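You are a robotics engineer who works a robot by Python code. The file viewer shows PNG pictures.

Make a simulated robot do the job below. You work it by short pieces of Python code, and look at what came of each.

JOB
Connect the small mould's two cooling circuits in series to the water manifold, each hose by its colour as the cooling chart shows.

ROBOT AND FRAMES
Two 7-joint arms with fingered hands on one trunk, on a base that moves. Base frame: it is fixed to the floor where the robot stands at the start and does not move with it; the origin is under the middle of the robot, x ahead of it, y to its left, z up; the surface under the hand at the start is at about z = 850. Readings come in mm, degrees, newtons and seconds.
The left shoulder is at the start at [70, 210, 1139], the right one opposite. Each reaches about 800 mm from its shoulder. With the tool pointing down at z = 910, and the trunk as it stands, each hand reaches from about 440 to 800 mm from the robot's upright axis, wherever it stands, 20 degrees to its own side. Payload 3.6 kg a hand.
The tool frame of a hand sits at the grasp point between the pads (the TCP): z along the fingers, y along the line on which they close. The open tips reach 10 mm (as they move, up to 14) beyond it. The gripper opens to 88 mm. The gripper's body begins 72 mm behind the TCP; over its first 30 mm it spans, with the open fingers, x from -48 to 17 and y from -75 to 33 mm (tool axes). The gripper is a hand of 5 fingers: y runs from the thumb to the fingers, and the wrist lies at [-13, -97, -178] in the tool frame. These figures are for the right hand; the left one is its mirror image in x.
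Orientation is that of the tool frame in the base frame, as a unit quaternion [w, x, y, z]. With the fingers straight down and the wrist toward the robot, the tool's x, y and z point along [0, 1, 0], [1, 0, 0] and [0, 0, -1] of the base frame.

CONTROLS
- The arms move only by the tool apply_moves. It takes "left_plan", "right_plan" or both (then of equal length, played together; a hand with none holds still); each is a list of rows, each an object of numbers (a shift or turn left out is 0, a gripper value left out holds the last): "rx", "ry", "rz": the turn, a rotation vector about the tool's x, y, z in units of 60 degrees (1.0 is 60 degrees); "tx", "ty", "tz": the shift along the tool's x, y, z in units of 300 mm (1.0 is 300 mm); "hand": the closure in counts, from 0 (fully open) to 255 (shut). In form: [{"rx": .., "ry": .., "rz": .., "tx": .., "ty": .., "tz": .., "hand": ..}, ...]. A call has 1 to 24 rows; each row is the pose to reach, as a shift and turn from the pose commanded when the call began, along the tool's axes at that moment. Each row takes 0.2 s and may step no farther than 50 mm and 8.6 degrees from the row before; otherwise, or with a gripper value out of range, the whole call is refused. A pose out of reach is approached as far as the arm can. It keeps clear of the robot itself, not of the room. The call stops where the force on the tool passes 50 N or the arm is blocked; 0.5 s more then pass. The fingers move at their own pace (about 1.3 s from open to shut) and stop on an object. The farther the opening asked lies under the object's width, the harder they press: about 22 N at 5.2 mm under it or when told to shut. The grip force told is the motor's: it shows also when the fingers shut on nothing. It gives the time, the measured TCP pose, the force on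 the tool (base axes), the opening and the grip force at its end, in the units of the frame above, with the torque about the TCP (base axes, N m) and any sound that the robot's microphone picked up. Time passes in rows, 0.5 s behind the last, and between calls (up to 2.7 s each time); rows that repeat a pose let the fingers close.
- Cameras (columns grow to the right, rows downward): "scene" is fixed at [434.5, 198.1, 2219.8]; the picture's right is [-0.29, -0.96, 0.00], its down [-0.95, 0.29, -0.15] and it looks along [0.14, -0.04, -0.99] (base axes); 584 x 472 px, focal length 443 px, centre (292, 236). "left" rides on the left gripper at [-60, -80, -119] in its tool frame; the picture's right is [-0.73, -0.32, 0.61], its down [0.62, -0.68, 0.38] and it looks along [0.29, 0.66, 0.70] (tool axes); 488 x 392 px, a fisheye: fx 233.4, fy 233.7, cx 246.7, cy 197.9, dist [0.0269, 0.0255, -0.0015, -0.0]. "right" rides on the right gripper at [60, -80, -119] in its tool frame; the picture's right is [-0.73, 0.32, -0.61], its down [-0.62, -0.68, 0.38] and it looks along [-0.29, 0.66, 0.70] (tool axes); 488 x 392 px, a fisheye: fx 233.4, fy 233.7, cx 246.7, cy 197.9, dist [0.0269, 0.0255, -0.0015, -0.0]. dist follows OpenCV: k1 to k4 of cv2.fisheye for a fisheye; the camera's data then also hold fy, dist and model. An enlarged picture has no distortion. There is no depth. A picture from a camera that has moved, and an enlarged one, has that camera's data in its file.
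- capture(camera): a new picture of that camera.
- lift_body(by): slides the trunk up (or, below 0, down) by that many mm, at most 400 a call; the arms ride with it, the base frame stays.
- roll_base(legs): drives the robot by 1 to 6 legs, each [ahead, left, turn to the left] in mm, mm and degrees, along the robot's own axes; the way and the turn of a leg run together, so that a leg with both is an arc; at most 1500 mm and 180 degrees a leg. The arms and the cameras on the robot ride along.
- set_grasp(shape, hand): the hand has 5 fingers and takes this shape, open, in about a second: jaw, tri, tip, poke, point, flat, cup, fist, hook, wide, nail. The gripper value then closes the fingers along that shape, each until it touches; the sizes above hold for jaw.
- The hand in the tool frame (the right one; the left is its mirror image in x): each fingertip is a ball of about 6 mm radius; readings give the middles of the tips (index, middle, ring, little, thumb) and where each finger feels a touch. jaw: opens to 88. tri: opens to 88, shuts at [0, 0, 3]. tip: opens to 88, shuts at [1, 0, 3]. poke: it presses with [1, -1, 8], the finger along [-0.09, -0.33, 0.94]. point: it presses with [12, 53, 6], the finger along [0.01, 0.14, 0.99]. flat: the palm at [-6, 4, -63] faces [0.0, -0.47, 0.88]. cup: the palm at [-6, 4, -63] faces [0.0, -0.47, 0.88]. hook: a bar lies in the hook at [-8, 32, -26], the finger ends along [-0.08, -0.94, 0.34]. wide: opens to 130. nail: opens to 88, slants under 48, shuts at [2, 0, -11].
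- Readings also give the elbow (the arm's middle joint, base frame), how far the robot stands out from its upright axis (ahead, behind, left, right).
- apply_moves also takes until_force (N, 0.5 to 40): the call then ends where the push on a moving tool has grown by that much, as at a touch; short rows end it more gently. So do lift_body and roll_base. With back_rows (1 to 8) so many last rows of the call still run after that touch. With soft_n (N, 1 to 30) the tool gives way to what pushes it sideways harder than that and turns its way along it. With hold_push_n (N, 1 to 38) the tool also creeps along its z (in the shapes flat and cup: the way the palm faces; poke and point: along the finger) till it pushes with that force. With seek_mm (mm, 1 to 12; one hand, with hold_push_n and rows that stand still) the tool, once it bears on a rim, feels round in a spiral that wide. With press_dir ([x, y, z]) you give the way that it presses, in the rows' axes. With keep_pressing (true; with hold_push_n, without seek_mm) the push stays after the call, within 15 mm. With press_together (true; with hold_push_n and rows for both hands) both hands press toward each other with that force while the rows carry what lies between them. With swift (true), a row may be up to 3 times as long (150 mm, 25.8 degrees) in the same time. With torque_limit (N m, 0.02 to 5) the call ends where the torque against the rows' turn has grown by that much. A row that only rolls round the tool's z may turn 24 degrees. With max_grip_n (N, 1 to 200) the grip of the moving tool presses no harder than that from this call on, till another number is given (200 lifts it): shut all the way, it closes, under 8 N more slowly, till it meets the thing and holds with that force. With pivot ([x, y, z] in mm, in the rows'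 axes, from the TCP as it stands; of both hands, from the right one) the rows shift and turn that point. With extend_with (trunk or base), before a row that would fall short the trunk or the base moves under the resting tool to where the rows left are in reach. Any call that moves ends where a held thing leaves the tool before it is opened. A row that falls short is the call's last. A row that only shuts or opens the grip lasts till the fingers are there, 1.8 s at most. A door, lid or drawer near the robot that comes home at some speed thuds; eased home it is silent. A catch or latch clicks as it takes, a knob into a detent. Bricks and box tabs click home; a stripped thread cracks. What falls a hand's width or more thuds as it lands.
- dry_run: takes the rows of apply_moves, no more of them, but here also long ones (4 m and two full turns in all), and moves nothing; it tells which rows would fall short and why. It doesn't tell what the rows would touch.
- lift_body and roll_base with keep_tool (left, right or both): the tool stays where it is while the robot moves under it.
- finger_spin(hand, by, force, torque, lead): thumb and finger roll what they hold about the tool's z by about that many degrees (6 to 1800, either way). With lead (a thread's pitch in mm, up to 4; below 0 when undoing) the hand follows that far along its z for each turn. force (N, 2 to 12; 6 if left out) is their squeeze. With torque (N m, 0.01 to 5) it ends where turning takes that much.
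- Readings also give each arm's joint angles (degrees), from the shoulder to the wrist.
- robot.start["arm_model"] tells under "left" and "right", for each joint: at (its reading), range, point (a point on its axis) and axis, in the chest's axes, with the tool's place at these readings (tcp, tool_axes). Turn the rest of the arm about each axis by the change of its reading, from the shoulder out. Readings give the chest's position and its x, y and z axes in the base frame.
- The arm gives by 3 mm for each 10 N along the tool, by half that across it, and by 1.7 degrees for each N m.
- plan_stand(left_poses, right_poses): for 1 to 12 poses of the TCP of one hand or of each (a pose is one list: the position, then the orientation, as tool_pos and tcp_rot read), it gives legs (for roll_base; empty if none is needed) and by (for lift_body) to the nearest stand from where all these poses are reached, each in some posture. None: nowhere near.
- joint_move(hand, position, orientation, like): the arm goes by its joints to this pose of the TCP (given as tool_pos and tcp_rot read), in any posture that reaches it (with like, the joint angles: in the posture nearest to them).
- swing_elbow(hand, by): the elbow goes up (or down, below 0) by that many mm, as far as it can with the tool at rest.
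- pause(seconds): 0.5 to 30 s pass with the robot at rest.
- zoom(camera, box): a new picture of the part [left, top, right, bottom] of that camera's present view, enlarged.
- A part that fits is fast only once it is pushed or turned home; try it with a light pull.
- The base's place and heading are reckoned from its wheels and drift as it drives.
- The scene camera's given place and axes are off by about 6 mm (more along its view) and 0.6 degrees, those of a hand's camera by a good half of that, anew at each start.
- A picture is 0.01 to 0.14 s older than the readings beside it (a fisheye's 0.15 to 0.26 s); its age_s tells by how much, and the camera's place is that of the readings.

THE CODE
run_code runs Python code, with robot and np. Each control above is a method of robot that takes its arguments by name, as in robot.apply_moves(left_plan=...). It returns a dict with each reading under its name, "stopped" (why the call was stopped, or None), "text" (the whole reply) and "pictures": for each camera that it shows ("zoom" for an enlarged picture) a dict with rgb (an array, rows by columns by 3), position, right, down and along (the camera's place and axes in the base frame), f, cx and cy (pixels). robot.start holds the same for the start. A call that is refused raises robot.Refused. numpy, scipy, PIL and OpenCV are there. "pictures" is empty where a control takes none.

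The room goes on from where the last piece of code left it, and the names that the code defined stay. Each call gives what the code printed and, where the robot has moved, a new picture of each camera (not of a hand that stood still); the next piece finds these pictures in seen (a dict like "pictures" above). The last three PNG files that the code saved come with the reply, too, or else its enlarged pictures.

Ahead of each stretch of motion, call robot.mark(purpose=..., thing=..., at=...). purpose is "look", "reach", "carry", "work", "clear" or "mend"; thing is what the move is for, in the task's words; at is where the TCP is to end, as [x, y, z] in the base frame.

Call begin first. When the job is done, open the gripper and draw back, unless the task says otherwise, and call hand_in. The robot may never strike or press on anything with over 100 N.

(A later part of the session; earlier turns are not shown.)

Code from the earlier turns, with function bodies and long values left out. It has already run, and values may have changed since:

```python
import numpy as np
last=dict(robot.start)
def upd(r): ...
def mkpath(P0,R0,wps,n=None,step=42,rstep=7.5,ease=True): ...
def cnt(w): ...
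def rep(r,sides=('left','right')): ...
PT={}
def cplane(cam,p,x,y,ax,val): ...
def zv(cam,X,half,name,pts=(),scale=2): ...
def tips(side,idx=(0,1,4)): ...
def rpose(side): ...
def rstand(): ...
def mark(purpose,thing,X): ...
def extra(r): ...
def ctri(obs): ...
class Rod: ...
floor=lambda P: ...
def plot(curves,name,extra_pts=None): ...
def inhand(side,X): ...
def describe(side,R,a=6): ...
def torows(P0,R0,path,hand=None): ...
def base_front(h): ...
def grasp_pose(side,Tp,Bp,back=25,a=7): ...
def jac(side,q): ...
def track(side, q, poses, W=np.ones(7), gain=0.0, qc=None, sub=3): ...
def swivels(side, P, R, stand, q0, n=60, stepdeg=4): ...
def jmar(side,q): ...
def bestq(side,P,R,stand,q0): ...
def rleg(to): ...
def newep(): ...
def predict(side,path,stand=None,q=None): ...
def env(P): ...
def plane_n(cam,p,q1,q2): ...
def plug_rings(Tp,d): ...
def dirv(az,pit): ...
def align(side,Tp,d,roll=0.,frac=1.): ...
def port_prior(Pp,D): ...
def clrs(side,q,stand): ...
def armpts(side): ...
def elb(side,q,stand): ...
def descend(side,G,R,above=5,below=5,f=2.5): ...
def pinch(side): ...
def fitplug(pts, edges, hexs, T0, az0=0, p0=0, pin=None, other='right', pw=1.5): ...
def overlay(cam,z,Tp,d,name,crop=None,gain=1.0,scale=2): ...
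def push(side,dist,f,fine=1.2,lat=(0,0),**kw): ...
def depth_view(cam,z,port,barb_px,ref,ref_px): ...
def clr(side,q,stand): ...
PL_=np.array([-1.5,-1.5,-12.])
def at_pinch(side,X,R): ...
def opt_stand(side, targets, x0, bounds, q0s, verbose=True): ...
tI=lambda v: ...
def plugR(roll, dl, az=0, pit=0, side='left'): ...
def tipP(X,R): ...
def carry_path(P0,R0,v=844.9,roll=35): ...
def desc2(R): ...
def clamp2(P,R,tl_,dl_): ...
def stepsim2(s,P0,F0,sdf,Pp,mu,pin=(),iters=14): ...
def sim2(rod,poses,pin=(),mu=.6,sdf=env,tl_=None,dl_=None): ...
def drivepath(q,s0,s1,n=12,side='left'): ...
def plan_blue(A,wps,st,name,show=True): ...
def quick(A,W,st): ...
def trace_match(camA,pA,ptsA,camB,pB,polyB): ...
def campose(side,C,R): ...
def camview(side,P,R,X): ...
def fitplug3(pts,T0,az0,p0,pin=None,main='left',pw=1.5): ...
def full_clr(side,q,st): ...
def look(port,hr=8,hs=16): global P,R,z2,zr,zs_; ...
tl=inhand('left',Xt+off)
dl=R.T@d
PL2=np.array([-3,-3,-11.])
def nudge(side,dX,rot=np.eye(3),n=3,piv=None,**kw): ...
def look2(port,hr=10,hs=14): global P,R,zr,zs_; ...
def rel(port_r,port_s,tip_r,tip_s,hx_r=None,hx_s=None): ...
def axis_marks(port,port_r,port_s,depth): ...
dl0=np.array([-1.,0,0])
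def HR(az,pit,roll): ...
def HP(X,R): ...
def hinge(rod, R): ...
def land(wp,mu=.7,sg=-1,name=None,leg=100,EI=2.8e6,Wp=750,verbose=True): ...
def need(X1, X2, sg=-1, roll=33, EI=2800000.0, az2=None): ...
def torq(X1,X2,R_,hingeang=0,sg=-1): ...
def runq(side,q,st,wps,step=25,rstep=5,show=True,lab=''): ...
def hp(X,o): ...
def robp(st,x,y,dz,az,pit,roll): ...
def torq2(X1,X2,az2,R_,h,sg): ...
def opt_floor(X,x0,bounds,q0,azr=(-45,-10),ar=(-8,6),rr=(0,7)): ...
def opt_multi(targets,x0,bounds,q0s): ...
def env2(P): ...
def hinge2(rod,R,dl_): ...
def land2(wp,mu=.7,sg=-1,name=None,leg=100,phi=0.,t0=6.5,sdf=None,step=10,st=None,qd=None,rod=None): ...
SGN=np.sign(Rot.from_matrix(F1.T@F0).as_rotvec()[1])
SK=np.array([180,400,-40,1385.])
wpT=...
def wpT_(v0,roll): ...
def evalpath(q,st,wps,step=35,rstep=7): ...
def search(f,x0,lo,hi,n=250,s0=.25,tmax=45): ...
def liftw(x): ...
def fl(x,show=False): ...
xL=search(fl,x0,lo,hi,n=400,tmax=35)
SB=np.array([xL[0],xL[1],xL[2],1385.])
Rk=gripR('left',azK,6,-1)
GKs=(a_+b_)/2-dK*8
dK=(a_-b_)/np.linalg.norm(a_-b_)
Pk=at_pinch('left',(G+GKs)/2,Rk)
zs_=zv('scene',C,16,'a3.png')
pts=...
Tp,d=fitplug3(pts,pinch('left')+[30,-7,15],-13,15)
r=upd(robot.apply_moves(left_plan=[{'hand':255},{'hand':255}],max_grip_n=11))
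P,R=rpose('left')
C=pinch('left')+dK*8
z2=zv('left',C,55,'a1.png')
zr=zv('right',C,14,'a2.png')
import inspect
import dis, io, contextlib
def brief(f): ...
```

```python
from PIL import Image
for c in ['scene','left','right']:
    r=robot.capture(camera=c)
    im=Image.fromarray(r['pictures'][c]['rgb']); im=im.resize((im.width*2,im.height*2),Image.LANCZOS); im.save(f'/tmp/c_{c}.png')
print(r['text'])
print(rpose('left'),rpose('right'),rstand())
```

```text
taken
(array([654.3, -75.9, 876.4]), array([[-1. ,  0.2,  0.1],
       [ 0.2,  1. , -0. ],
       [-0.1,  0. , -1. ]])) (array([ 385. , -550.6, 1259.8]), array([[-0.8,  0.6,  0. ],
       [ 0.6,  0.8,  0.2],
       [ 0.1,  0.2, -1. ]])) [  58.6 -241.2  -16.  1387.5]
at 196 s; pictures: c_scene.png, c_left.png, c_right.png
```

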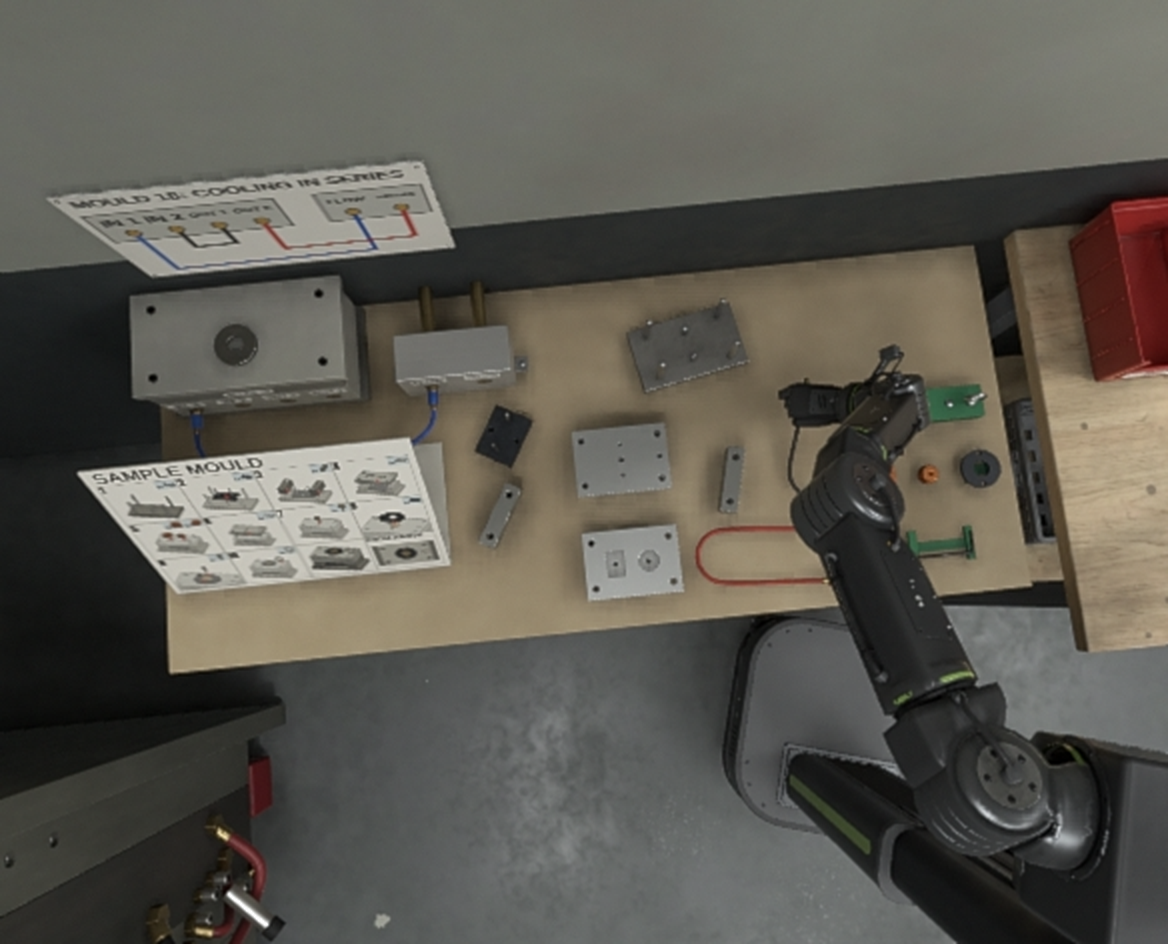

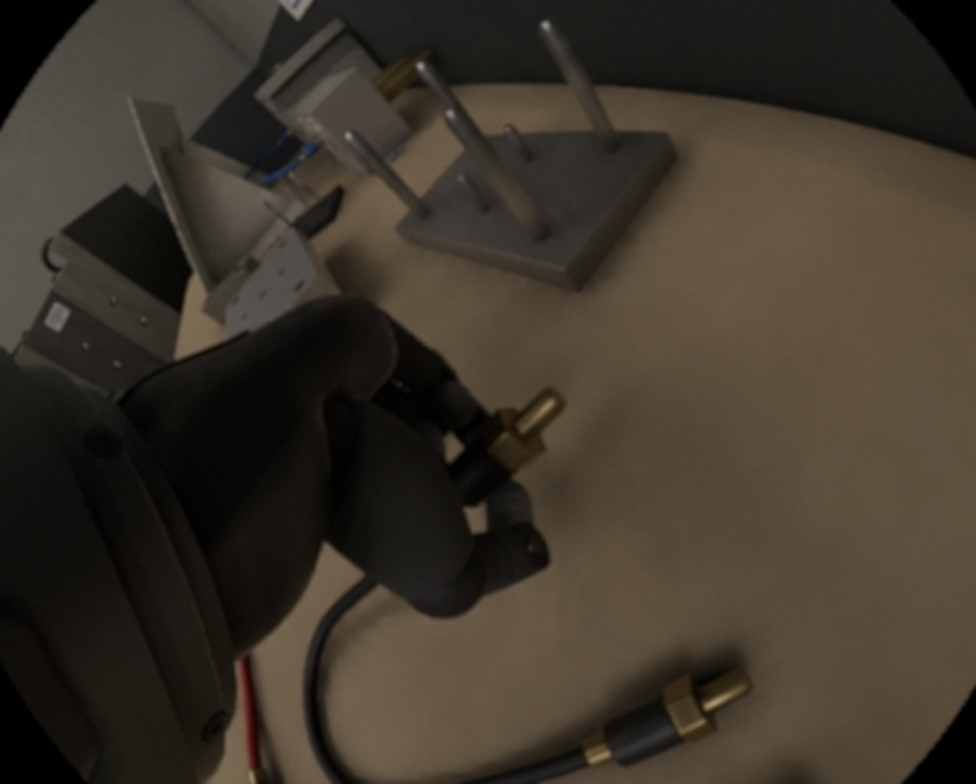

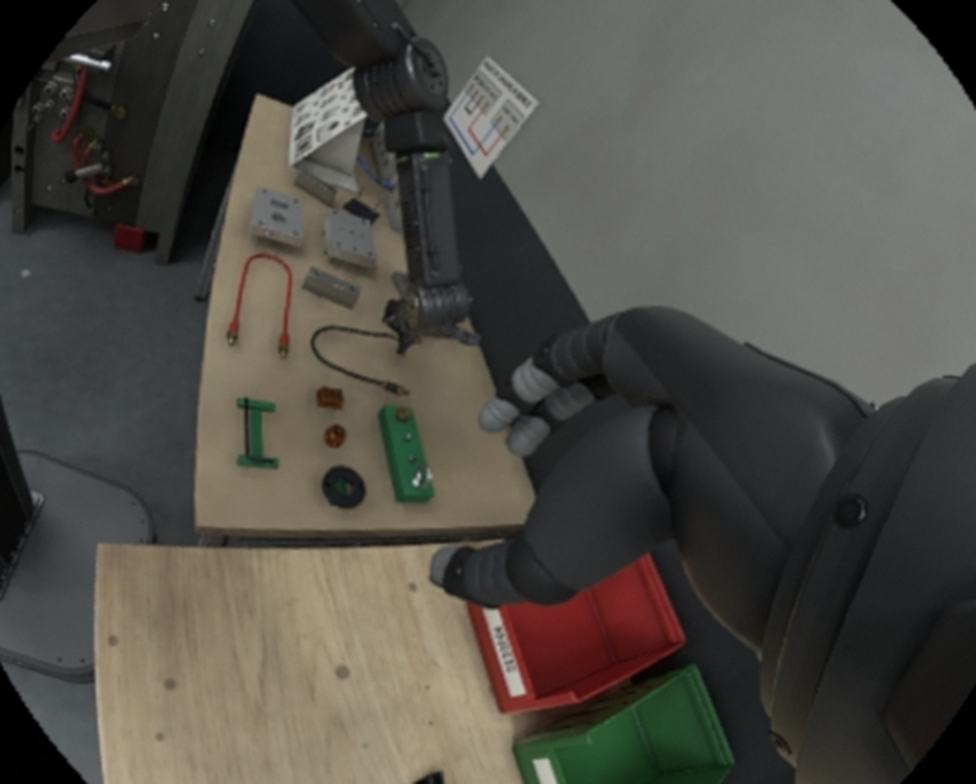

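```python
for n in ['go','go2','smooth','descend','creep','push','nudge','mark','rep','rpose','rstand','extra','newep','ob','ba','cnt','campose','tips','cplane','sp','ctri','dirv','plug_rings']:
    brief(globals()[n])
np.set_printoptions(precision=2,suppress=True)
print('PL2',PL2,'PL_',PL_,'dl0',dl0,'tl',tl,'dl',dl)
print('Rk',Rk,'Pk',Pk,'GKs',GKs,'dK',dK)
print('xL',xL); print('wpT',wpT); print('SK',SK,'SB',SB)
print(PT)
print(last['left_fingertips'],last['left_touch'],last['left_width'],last['left_grip_force'])
```

```text
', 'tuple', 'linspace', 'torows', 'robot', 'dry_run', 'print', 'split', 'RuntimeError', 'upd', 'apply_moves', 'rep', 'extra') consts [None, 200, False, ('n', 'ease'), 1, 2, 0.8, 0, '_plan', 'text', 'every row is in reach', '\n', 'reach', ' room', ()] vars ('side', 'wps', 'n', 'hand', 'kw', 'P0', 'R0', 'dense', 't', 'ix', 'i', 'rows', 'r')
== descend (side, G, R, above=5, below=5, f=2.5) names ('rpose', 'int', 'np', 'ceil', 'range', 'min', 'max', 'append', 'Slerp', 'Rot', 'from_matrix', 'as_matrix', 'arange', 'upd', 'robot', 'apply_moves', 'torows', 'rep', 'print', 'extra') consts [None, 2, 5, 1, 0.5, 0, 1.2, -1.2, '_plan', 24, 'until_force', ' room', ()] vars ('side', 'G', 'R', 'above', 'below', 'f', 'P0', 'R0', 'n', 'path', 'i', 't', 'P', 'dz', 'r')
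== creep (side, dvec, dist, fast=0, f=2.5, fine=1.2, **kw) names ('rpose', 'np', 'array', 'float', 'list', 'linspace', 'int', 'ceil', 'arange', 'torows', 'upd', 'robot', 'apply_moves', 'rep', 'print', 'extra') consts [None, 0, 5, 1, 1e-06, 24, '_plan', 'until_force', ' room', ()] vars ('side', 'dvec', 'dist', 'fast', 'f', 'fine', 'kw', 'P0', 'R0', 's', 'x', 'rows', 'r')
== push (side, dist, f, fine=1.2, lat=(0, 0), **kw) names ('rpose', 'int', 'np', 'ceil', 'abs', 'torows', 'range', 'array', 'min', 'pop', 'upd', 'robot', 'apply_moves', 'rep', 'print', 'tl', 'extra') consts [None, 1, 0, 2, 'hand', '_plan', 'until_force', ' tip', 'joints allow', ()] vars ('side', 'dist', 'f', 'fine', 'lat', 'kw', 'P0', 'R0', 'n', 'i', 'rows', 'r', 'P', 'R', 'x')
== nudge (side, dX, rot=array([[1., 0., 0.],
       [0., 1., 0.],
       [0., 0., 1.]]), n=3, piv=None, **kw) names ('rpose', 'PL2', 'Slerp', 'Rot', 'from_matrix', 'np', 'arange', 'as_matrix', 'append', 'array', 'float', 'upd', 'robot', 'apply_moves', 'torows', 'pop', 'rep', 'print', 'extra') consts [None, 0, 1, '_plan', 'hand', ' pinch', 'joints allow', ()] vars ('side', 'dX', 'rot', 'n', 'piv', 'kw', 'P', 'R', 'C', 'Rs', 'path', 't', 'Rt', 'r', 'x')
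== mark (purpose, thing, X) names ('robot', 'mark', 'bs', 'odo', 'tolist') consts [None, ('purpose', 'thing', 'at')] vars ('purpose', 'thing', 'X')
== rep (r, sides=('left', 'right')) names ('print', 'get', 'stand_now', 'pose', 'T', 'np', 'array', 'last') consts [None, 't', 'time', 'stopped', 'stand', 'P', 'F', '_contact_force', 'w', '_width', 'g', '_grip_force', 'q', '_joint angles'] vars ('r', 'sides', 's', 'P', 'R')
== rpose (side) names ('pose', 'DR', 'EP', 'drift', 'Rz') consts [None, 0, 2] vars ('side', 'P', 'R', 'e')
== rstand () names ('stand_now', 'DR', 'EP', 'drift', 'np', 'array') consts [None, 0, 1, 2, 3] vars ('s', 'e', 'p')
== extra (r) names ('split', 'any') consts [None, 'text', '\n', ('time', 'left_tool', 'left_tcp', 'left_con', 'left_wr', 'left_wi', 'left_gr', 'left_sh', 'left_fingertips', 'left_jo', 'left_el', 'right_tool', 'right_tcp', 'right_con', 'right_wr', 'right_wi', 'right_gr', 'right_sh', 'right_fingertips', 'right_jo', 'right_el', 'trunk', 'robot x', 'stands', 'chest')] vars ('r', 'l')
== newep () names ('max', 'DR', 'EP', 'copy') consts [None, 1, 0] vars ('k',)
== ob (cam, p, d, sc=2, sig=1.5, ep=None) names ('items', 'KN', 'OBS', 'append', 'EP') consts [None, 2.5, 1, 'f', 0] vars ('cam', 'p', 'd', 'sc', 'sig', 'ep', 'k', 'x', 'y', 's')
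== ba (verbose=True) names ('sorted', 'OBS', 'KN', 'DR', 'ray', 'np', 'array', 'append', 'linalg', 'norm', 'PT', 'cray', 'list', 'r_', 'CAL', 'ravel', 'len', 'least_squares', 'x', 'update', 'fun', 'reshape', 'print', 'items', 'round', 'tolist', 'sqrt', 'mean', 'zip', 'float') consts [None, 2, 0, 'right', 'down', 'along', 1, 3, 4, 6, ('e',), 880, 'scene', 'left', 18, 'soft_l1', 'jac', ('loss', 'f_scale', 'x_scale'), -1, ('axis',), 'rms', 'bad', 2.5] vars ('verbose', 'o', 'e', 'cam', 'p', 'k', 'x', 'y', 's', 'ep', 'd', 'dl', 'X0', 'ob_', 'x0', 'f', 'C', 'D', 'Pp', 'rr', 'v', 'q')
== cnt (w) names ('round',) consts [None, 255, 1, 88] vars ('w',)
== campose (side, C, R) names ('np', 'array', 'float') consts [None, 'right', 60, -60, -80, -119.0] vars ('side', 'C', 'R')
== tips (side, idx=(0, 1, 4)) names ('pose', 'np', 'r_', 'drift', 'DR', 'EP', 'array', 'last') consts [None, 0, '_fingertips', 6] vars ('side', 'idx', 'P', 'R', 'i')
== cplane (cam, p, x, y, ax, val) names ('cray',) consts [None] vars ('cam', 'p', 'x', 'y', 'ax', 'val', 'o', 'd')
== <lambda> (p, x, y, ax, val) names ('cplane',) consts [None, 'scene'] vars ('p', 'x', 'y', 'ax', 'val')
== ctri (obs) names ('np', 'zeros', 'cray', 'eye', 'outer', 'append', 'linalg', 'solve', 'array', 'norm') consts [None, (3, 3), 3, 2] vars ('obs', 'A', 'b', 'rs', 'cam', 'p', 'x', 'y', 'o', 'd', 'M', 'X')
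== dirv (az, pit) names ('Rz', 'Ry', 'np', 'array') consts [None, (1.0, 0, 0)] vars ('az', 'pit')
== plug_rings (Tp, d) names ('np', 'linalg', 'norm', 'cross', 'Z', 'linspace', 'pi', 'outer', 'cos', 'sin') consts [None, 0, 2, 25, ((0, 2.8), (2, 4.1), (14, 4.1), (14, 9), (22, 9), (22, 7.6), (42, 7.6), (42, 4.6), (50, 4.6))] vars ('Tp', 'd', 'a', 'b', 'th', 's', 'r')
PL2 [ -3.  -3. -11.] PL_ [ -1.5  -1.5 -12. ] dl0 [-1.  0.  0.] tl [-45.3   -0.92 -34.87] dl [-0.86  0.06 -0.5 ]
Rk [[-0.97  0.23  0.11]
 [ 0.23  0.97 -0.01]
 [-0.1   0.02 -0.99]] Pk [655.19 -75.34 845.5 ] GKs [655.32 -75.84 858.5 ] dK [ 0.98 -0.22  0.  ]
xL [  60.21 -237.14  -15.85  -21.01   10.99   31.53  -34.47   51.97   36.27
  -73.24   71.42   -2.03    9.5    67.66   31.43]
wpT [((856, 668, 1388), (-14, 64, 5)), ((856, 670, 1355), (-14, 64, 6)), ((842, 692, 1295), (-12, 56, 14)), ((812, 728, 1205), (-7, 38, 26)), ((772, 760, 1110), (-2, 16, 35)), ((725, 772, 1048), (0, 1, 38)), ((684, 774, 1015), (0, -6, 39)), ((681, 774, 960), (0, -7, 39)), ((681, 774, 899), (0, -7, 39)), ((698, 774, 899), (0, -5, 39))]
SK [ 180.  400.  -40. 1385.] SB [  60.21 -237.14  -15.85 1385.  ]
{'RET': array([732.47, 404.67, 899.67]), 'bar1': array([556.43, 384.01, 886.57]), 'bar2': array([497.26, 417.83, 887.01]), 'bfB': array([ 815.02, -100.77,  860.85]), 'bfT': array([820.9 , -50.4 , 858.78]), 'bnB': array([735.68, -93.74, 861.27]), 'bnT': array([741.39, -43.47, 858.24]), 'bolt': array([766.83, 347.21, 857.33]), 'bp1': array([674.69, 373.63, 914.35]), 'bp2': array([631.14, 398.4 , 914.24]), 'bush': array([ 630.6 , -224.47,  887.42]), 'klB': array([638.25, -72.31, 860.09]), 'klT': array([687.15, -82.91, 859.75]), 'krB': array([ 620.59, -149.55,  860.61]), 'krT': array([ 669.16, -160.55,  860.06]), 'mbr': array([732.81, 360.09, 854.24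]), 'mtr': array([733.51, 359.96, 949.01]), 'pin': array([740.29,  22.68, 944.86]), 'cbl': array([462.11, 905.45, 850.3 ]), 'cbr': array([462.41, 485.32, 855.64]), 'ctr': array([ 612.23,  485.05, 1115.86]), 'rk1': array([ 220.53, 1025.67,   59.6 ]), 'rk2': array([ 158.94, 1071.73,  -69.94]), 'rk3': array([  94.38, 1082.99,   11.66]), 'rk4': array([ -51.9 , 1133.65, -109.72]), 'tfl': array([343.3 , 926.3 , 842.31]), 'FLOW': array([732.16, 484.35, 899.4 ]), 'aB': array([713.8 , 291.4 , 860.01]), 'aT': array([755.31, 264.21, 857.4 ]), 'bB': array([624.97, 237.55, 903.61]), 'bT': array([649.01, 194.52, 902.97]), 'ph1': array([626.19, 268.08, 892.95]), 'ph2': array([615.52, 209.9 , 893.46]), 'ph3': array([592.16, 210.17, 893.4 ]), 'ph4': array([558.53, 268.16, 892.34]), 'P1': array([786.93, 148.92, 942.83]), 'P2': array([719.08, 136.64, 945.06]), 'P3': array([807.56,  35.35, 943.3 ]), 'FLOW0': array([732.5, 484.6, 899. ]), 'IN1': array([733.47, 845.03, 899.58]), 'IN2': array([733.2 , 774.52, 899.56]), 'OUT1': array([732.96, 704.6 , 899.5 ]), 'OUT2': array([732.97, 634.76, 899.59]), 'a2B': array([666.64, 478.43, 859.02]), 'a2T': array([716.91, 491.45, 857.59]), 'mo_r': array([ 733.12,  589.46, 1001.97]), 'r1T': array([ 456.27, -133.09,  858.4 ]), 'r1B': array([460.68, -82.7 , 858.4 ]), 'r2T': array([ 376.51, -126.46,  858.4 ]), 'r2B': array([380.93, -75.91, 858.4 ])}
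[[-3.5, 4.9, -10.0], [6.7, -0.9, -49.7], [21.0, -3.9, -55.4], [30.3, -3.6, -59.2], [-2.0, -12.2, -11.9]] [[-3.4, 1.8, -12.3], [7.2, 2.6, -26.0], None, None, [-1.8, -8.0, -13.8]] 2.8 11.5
at 196 s; pictures: none, as the robot has not moved
```

```python
import time
P,R=rpose('left')
G=np.array([P[0],P[1],848.0])
mark('mend','black hose plug',G)
path=[(P+(G-P)*t,Rk) for t in (0.25,0.6,0.88,1,1,1)]
rows=torows(P,R,path,hand=[255,255,255,255,cnt(20),cnt(26)])
r=upd(robot.apply_moves(left_plan=rows)) 
try: rep(r,('left',)); extra(r)
except Exception as e: print(e)
print(rpose('left')[0],last['left_fingertips'],last.get('left_touch'))
zl=zv('left',np.array([660,-77,860.]),60,'a1.png')
```

```text
t 198.4 stopped None stand [  61.81 -240.29  -16.32 1387.5 ]
left P [660.41 -77.26 848.7 ] F [-0.49  0.92 -0.7 ] w 26.2 g 0.0 q [60.1, 23.4, -115.2, 49.9, 54.1, -69.2, 148.6]
[656.11 -74.49 848.7 ] [[-1.4, 19.0, -11.8], [7.1, -3.2, -39.4], [20.9, -6.7, -46.9], [29.5, -6.6, -52.5], [-2.0, -20.2, -10.7]] [[-3.4, 1.8, -12.3], [7.2, 2.6, -26.0], None, None, [-1.8, -8.0, -13.8]]
at 198 s; pictures: scene, left, a1.png
```

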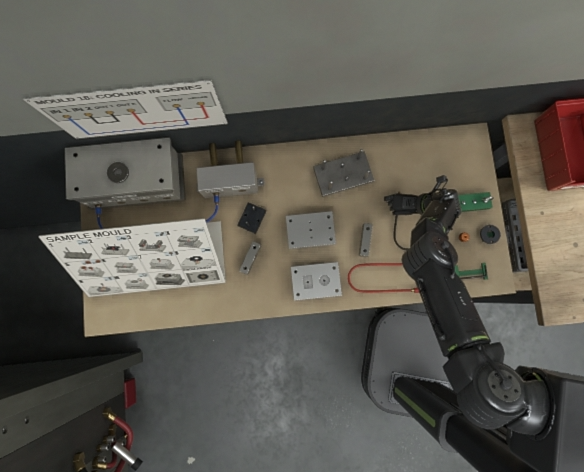

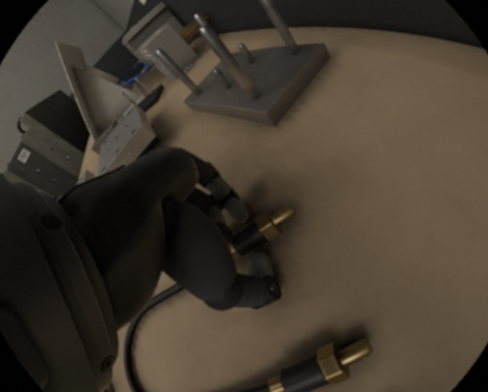

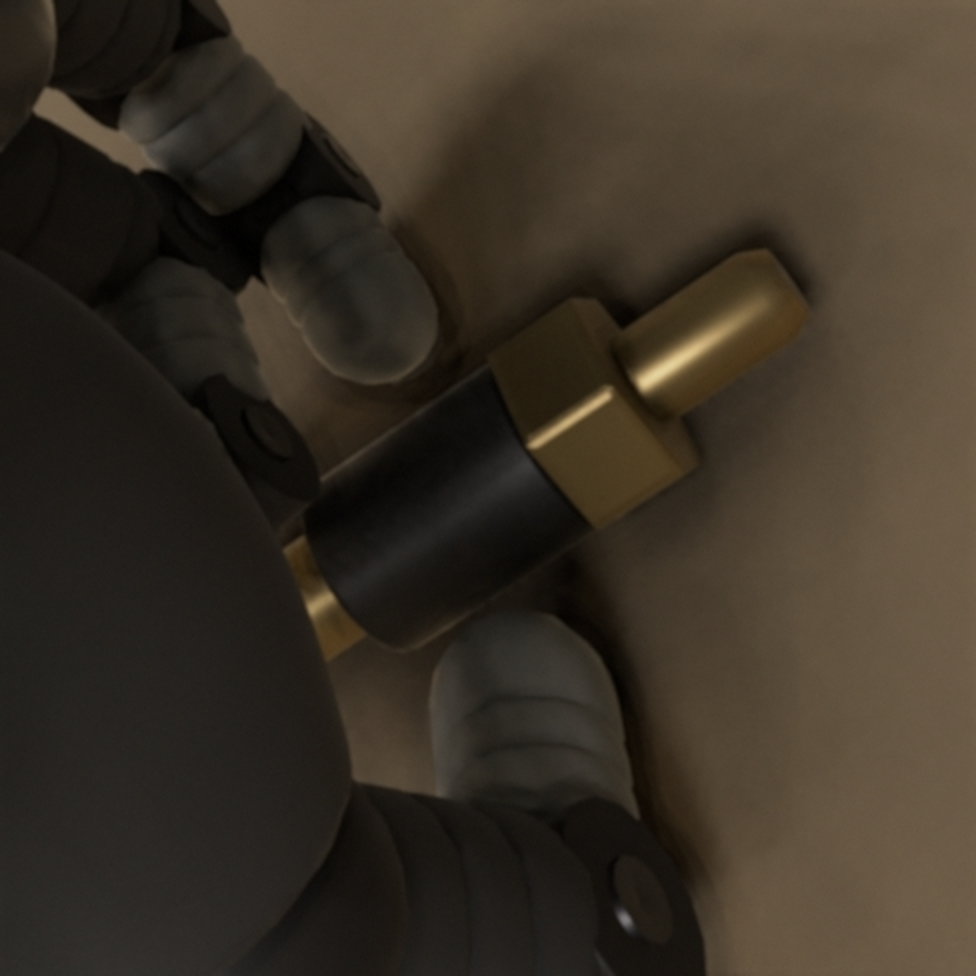

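```python
Tp=cplane('left',zl,788/2,279/2,2,858.5); Sb=cplane('left',zl,357/2,572/2,2,858.7)
print(Tp,Sb,np.linalg.norm(Tp-Sb))
d=(Tp-Sb)/np.linalg.norm(Tp-Sb); print('az',np.degrees(np.arctan2(d[1],d[0])))
overlay('left',zl,Tp,d,'a1.png',gain=1.6)
print(tips('left'))
P,R=rpose('left'); print('pinch',P+R@PL2, 'tool tip',inhand('left',Tp),'s47',inhand('left',Tp-47*d))
```

```text
[686.71 -84.31 858.5 ] [646.48 -75.04 858.7 ] 41.28833929136706
az -12.975919472969291
[array([660.46, -56.23, 860.94,   6.  ]), array([644.27, -75.79, 887.06,   6.  ]), array([652.36, -94.56, 859.17,   6.  ])]
pinch [657.16 -78.03 859.9 ] tool tip [-32.89  -2.51  -6.39] s47 [ 13.82  -2.51 -11.61]
at 198 s; pictures: a1.png
```

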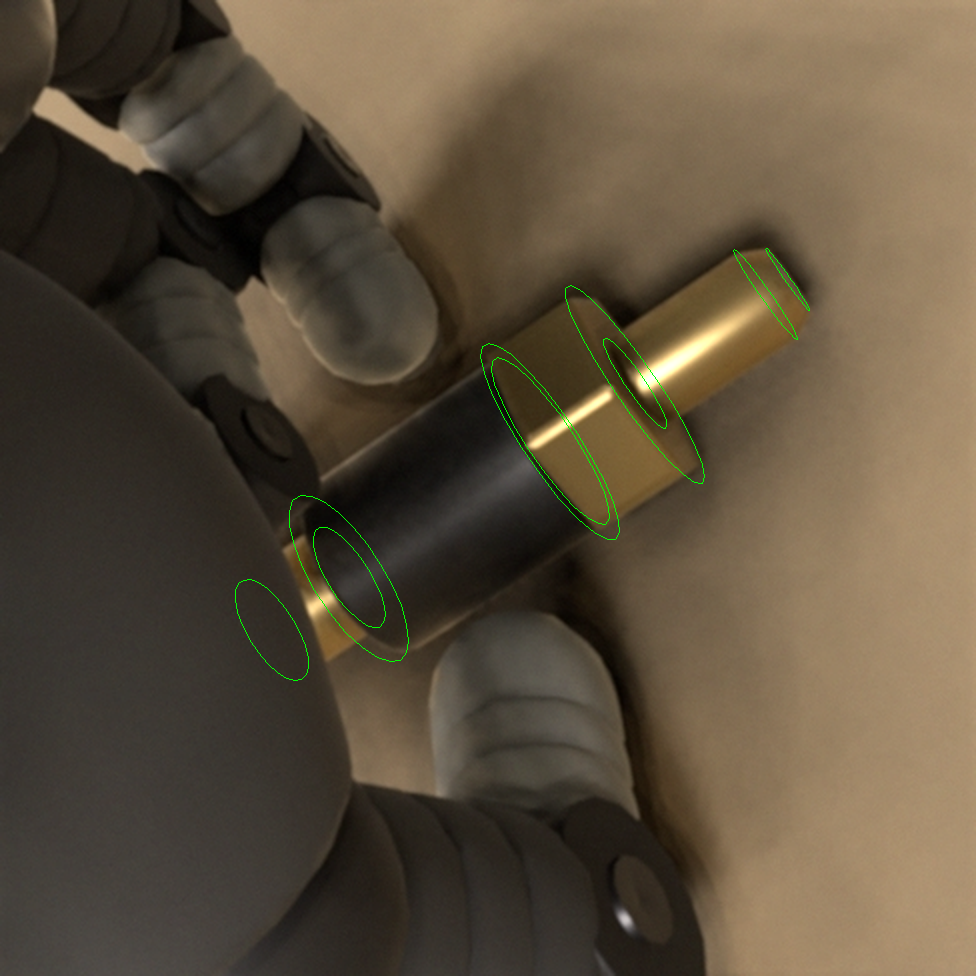

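```python
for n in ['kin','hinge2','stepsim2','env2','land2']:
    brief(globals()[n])
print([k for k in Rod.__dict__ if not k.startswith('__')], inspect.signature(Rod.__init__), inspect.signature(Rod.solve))
dis.dis(kin); dis.dis(hinge2)
```

```text
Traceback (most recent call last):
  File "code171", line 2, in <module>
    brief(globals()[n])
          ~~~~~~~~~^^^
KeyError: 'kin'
at 198 s; pictures: none, as the robot has not moved
```

```python
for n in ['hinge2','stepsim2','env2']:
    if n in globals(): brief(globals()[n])
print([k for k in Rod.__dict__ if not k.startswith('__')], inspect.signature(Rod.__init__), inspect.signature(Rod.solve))
def mini(f):
    c=f if hasattr(f,'co_code') else f.__code__
    out=[]
    for i in dis.get_instructions(c):
        if i.opname in ('RESUME','PRECALL','PUSH_NULL','CACHE','COPY_FREE_VARS','MAKE_CELL'): continue
        s={'LOAD_FAST':'','LOAD_GLOBAL':'','LOAD_CONST':'','LOAD_DEREF':'','LOAD_ATTR':'.','LOAD_METHOD':'.','STORE_FAST':'=>','STORE_DEREF':'=>','BINARY_OP':'','BINARY_SUBSCR':'[]','CALL':'call','KW_NAMES':'kw'}.get(i.opname,i.opname.lower()+':')
        a=i.argrepr.replace('NULL + ','').replace(' + NULL','').replace('NULL|self + ','')
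        if i.opname=='CALL' or i.opname.startswith('BUILD'): a=str(i.arg)
        if '<code' in a: a='<code>'
        out.append(s+a+('\n' if i.opname.startswith('STORE') or i.opname=='POP_TOP' else ''))
    print(' '.join(out))
    for k in c.co_consts:
        if hasattr(k,'co_code'): print('--',k.co_name); mini(k)
mini(land2); mini(hinge2); mini(stepsim2)
```

```text
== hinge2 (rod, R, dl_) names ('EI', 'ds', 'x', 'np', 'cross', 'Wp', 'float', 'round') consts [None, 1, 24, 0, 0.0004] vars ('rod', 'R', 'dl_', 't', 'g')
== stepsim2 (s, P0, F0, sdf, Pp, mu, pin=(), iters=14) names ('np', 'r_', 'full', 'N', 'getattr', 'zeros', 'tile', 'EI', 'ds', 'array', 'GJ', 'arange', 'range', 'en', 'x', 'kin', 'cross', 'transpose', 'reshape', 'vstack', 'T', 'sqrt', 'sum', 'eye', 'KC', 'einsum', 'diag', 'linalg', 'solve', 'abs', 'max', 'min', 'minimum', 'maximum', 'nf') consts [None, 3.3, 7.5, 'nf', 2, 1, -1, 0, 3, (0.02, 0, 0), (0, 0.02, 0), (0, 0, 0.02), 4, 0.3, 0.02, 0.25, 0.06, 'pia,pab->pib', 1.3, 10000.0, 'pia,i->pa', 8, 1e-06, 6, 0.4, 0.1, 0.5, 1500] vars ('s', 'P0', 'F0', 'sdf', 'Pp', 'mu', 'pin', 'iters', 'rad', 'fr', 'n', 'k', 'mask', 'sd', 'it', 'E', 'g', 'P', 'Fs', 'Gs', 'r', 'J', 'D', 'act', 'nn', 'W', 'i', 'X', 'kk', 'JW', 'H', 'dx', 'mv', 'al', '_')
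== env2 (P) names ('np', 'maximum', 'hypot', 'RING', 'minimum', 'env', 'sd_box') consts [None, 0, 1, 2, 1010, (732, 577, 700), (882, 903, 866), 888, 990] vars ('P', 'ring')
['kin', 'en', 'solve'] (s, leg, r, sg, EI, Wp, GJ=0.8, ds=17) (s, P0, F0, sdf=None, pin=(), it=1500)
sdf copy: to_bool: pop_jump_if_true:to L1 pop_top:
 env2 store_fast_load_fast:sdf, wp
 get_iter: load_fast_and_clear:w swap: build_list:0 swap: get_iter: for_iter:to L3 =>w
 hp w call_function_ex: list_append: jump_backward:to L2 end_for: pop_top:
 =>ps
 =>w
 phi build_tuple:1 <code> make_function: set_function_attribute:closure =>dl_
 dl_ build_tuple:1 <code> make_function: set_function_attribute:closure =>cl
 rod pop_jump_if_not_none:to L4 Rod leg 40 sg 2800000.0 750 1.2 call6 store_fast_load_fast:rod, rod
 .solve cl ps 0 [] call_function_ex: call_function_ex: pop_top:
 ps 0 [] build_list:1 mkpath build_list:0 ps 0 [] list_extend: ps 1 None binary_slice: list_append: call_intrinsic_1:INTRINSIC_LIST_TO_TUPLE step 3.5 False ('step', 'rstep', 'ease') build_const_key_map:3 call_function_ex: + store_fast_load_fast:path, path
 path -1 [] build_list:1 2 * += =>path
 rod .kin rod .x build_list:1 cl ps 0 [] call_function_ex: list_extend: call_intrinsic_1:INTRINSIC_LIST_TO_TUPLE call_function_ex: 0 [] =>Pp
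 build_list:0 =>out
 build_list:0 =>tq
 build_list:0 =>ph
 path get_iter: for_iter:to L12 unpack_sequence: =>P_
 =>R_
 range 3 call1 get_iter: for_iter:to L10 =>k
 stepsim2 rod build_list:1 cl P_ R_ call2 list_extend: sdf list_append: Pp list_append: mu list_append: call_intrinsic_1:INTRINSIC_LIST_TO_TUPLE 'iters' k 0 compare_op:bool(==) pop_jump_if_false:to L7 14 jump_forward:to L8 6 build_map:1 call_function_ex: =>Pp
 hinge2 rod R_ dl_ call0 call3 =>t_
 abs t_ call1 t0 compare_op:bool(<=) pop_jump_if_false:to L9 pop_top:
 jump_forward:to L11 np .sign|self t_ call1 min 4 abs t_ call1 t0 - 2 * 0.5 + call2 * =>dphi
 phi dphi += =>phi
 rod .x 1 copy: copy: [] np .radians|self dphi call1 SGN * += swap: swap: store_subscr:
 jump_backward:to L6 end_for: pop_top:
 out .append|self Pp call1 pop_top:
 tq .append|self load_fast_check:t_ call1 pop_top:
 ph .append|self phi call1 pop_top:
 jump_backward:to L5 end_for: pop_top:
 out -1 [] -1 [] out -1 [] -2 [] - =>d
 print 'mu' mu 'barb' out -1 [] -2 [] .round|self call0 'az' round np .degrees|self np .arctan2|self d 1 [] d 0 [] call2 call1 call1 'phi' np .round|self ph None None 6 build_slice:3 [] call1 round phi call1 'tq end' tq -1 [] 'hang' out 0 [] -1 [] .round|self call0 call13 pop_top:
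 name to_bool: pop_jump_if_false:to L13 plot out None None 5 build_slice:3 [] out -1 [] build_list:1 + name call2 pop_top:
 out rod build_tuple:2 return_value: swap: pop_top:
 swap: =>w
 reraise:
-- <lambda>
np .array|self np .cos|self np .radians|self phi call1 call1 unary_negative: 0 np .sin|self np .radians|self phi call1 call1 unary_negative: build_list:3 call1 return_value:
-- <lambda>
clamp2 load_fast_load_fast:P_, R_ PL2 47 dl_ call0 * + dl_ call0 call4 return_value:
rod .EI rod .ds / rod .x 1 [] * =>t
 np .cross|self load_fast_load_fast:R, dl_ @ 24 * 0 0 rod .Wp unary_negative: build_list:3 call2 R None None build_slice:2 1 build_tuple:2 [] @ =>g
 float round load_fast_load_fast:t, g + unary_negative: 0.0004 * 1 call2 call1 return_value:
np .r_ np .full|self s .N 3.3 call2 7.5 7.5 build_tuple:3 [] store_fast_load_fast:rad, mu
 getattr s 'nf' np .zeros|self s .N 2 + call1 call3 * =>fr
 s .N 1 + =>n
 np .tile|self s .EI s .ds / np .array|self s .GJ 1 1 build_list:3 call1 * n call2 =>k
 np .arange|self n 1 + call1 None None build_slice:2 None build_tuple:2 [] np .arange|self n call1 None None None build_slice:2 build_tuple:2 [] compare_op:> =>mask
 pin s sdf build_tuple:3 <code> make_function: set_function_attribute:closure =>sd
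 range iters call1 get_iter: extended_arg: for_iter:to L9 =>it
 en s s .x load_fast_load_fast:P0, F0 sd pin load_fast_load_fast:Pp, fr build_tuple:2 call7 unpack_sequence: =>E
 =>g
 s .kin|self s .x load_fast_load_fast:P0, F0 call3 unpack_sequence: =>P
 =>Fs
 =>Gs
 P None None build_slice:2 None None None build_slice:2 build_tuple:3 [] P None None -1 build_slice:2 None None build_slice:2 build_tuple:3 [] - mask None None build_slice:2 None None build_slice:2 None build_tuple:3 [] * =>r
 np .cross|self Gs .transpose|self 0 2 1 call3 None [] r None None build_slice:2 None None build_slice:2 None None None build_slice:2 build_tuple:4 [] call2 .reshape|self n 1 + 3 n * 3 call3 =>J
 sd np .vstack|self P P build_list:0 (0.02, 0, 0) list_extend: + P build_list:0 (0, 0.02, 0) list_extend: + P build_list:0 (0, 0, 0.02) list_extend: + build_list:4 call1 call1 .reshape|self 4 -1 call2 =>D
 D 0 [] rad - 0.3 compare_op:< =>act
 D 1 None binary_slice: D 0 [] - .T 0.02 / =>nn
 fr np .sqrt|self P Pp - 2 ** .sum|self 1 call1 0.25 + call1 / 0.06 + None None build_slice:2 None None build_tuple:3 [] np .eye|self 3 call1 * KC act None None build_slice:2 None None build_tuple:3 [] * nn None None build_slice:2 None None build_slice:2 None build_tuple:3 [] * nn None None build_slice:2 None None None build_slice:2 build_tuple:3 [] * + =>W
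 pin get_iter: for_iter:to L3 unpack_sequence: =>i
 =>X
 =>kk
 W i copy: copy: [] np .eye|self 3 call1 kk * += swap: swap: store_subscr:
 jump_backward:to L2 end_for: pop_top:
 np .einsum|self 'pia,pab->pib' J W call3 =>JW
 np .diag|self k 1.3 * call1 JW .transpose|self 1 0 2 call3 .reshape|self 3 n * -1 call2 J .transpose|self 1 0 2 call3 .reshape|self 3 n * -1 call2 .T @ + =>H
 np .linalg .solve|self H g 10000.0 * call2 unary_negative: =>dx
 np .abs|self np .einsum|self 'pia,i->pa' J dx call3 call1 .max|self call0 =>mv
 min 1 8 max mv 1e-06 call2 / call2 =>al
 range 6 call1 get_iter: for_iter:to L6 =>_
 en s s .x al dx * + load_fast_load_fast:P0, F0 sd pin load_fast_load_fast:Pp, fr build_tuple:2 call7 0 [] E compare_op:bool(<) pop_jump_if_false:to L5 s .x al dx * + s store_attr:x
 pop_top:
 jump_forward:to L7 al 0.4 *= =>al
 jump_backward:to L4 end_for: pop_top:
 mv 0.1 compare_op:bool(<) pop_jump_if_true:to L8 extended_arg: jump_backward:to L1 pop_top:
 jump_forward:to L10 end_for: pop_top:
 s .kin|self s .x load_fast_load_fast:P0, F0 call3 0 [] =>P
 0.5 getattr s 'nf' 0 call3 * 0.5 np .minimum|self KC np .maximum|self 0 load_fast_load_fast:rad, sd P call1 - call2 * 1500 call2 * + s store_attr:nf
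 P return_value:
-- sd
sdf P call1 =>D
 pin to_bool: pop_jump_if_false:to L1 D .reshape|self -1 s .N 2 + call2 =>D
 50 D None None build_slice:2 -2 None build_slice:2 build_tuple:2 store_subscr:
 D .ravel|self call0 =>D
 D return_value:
at 198 s; pictures: none, as the robot has not moved
```

```python
def land3(wp,s=47,mu=0.7,sg=-1,leg=100,phi=0.,t0=6.5,step=12,name=None,r=40,EI=2.8e6,Wp=750,sdf=None,pmax=90,rod=None):
    sdf=sdf or env2
    ps=[hp(*w) for w in wp]
    st={'phi':phi}
    dl_=lambda: np.array([-np.cos(np.radians(st['phi'])),0,-np.sin(np.radians(st['phi']))])
    cl=lambda P_,R_: clamp2(P_,R_,PL2+s*dl_(),dl_())
    if rod is None:
        rod=Rod(leg,r,sg,EI,Wp,1.2); rod.solve(*cl(*ps[0]))
    path=[ps[0]]+mkpath(*ps[0],ps[1:],step=step,rstep=3.5,ease=False); path+=[path[-1]]*2
    Pp=rod.kin(rod.x,*cl(*ps[0]))[0]; out=[];ph=[];tq=[]
    def hinge(R_,P_):
        Pq,Fs,Gs=rod.kin(rod.x,*cl(P_,R_))
        m0=rod.EI/rod.ds*rod.x[1]
        # moment about tool y at joint 1, for the shear force
        m1=(Gs[1]@(rod.EI/rod.ds*np.array([rod.GJ,1,1])*rod.x[3:6]))@Gs[0][:,1]
        m=m0+(m0-m1)/rod.ds*(50-s)
        g=np.cross(R_@dl_()*(s-23),[0,0,-rod.Wp])@R_[:,1]
        return -(m+g)*0.0004
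    for P_,R_ in path:
        for k in range(3):
            Pp=stepsim2(rod,*cl(P_,R_),sdf,Pp,mu,iters=14 if k==0 else 6)
            t_=hinge(R_,P_)
            if abs(t_)<=t0: break
            dphi=np.sign(t_)*min(4,(abs(t_)-t0)*2+0.5)
            if st['phi']+dphi>pmax: break
            st['phi']+=dphi; rod.x[1]+=np.radians(dphi)*SGN
        out.append(Pp);ph.append(st['phi']);tq.append(t_)
    d=out[-1][-1]-out[-1][-2]
    print('s',s,'mu',mu,'t0',t0,'barb',out[-1][-2].round(),'az',round(np.degrees(np.arctan2(d[1],d[0]))),'phi',np.round(ph[::5]),round(st['phi']),'tq',np.round(tq[::5],1),round(tq[-1],1))
    if name: plot(out[::5]+[out[-1]],name)
    return out,rod
t=time.time()
for s_ in (47,33):
    for t0 in (6.5,100):
        wp=[((X[0]+(47-s_),X[1],X[2]),o) for X,o in wpT[:-1]]
        land3(wp,s=s_,t0=t0)
print(time.time()-t)
```

```text
s 47 mu 0.7 t0 6.5 barb [ 758.  648. 1005.] az -18 phi [  0.   0.   0.   0.   0.   0.   0.  10.  15.  10. -32.] -32 tq [ 5.3  2.3 -1.2 -1.4  0.8  2.7  5.6  6.5  2.5 -6.  -6. ] -5.7
s 47 mu 0.7 t0 100 barb [ 762.  652. 1005.] az -15 phi [0. 0. 0. 0. 0. 0. 0. 0. 0. 0. 0.] 0 tq [  5.3   2.3  -1.2  -1.4   0.8   2.7   5.6   7.3   1.5  -8.9 -17.7] -17.1
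s 33 mu 0.7 t0 6.5 barb [ 772.  646. 1004.] az -2 phi [ 7.  7.  7.  7.  7.  7. 21. 38. 51. 51. 20.] 8 tq [ 6.8  2.3 -0.9  0.   3.   6.3  6.5  6.6  5.  -3.  -4.4] -14.1
s 33 mu 0.7 t0 100 barb [ 764.  654. 1005.] az -16 phi [0. 0. 0. 0. 0. 0. 0. 0. 0. 0. 0.] 0 tq [  9.    4.    1.1   2.    5.2   7.9  11.2  12.9   6.3  -7.7 -13.4] -12.0
35.83304166793823
at 198 s; pictures: none, as the robot has not moved
```

```python
P,R=rpose('left')
tgt=Tp-46.6*d
dX=tgt-(P+R@PL2); dX[2]=0
print(dX)
G=P+dX
mark('mend','black hose plug',G-[0,0,3])
path=[(P+dX*t,R) for t in (0.25,0.55,0.82,1.0)]+[(G-[0,0,z],R) for t,z in zip(range(6),(1,2,3,4,5,6))]
r=upd(robot.apply_moves(left_plan=torows(P,R,path),until_force=2.5)); rep(r,('left',)); extra(r)
P,R=rpose('left'); print(P, 'pinch',P+R@PL2,'tgt',tgt)
zl=zv('left',np.array([660,-77,860.]),60,'a1.png'); overlay('left',zl,Tp,d,'a1.png',gain=1.6)
```

```text
[-15.85   4.18   0.  ]
t 201.0 stopped stopped in row 10 (left hand): the force on the tool changed by as much as was asked; the commanded pose now lies on the row's line, as far along as the tool got stand [  61.42 -240.37  -16.32 1387.5 ]
left P [643.41 -74.79 845.2 ] F [ 0.31 -0.04  1.4 ] w 26.4 g 0.1 q [59.9, 25.9, -115.5, 55.8, 52.1, -70.5, 152.3]
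[639.1  -72.12 845.2 ] pinch [640.14 -75.67 856.4 ] tgt [641.3  -73.84 858.73]
at 201 s; pictures: scene, left, a1.png
```

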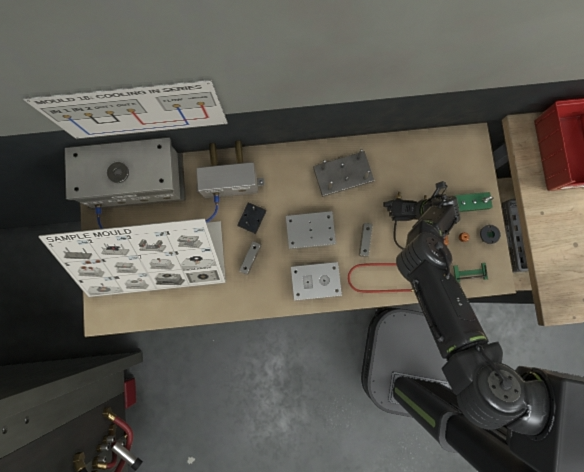

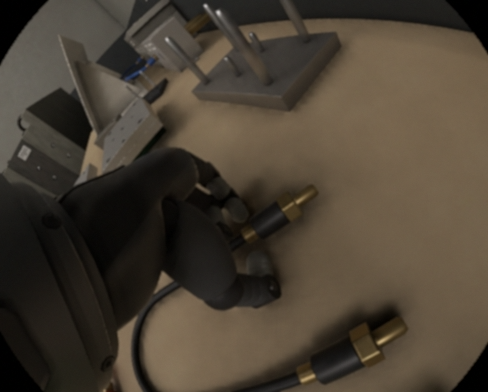

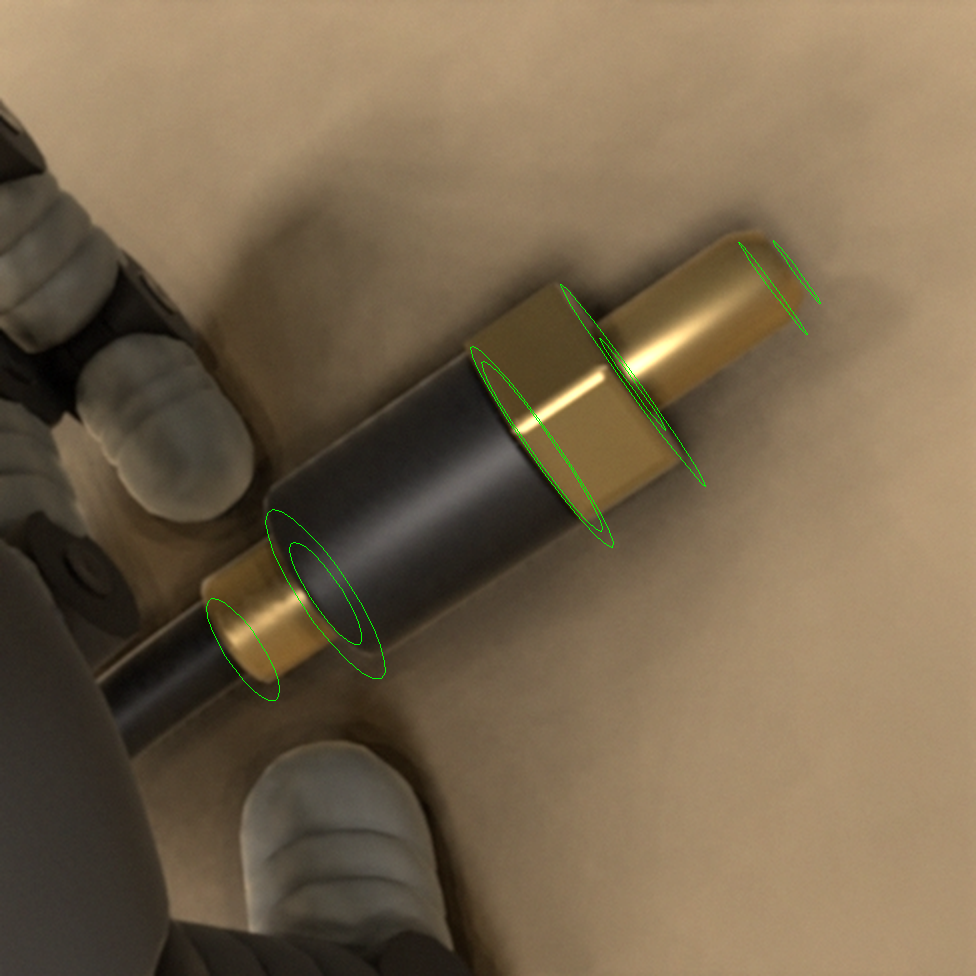

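```python
Tp=cplane('left',zl,778/2,263/2,2,858.5); Sb=cplane('left',zl,322/2,572/2,2,858.5)
d=(Tp-Sb)/np.linalg.norm(Tp-Sb); print(np.linalg.norm(Tp-Sb),'az',np.degrees(np.arctan2(d[1],d[0])))
for s_ in (42,46,50): print(s_,inhand('left',Tp-s_*d))
print(last['left_fingertips'])
overlay('left',zl,Tp,d,'a1.png',gain=1.6)
```

```text
41.091431579167924 az -13.539322029179173
42 [ -7.89   1.02 -12.52]
46 [ -3.92   1.05 -12.94]
50 [  0.06   1.08 -13.36]
[[-1.4, 19.0, -11.8], [7.9, -2.5, -39.9], [20.9, -6.7, -46.9], [29.5, -6.6, -52.5], [-3.0, -19.6, -11.9]]
at 201 s; pictures: a1.png
```

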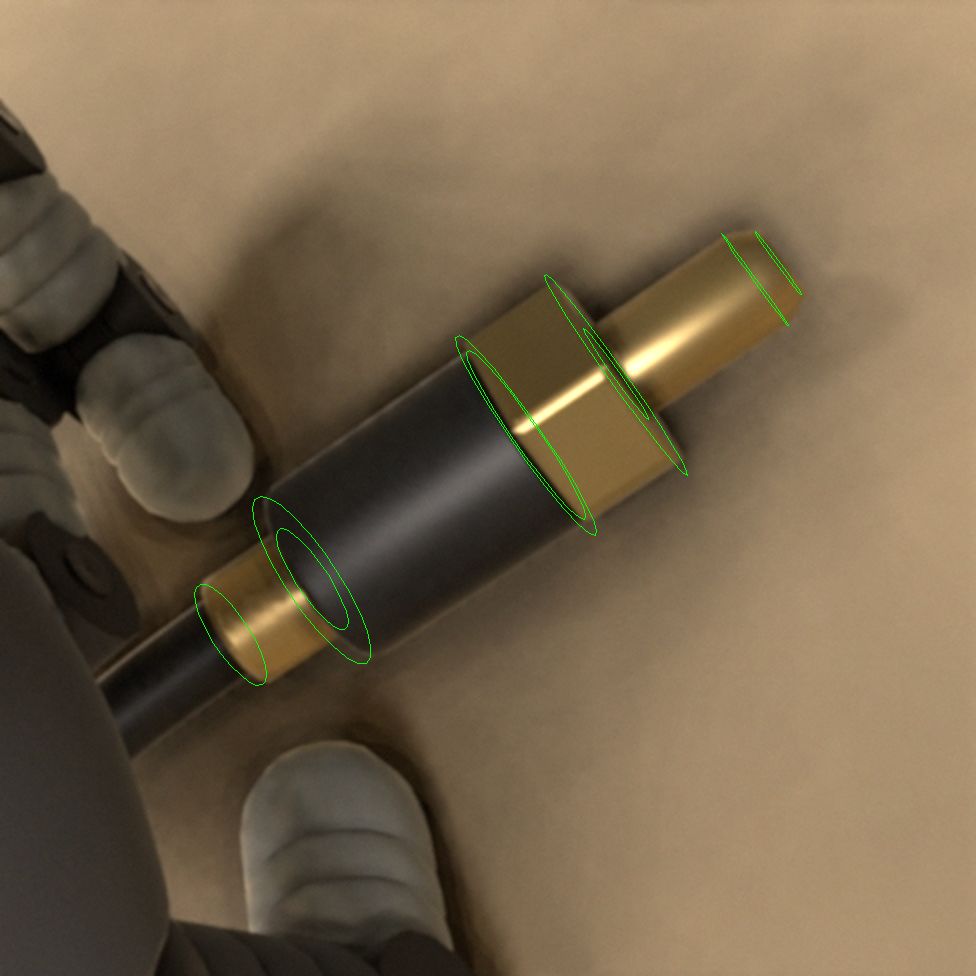

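```python
rows=[dict(ty=1.5/300,hand=255),dict(ty=3/300,hand=255),dict(ty=3/300,hand=255),dict(ty=3/300,hand=255),dict(ty=3/300,hand=255)]
r=upd(robot.apply_moves(left_plan=rows,max_grip_n=7,hold_push_n=1.5)); rep(r,('left',)); extra(r)
print(last['left_fingertips'],r.get('left_touch'))
P,R=rpose('left'); print(P)
zl=zv('left',P+R@(PL2+[-15,0,0]),60,'a1.png')
```

```text
t 202.7 stopped None stand [  61.69 -240.21  -16.32 1387.5 ]
left P [644.34 -71.76 845.3 ] F [ 0.12 -0.08  0.3 ] w 4.3 g 7.0 q [59.9, 26.2, -115.4, 55.7, 52.0, -70.4, 152.1]
[[-2.9, 5.5, -10.0], [7.1, -3.4, -43.2], [21.3, -6.4, -48.5], [29.8, -7.2, -54.2], [-1.6, -11.0, -12.0]] [[-2.4, 2.9, -12.1], None, None, None, [-1.9, -7.1, -12.5]]
[640.01 -69.08 845.3 ]
at 203 s; pictures: scene, left, a1.png
```

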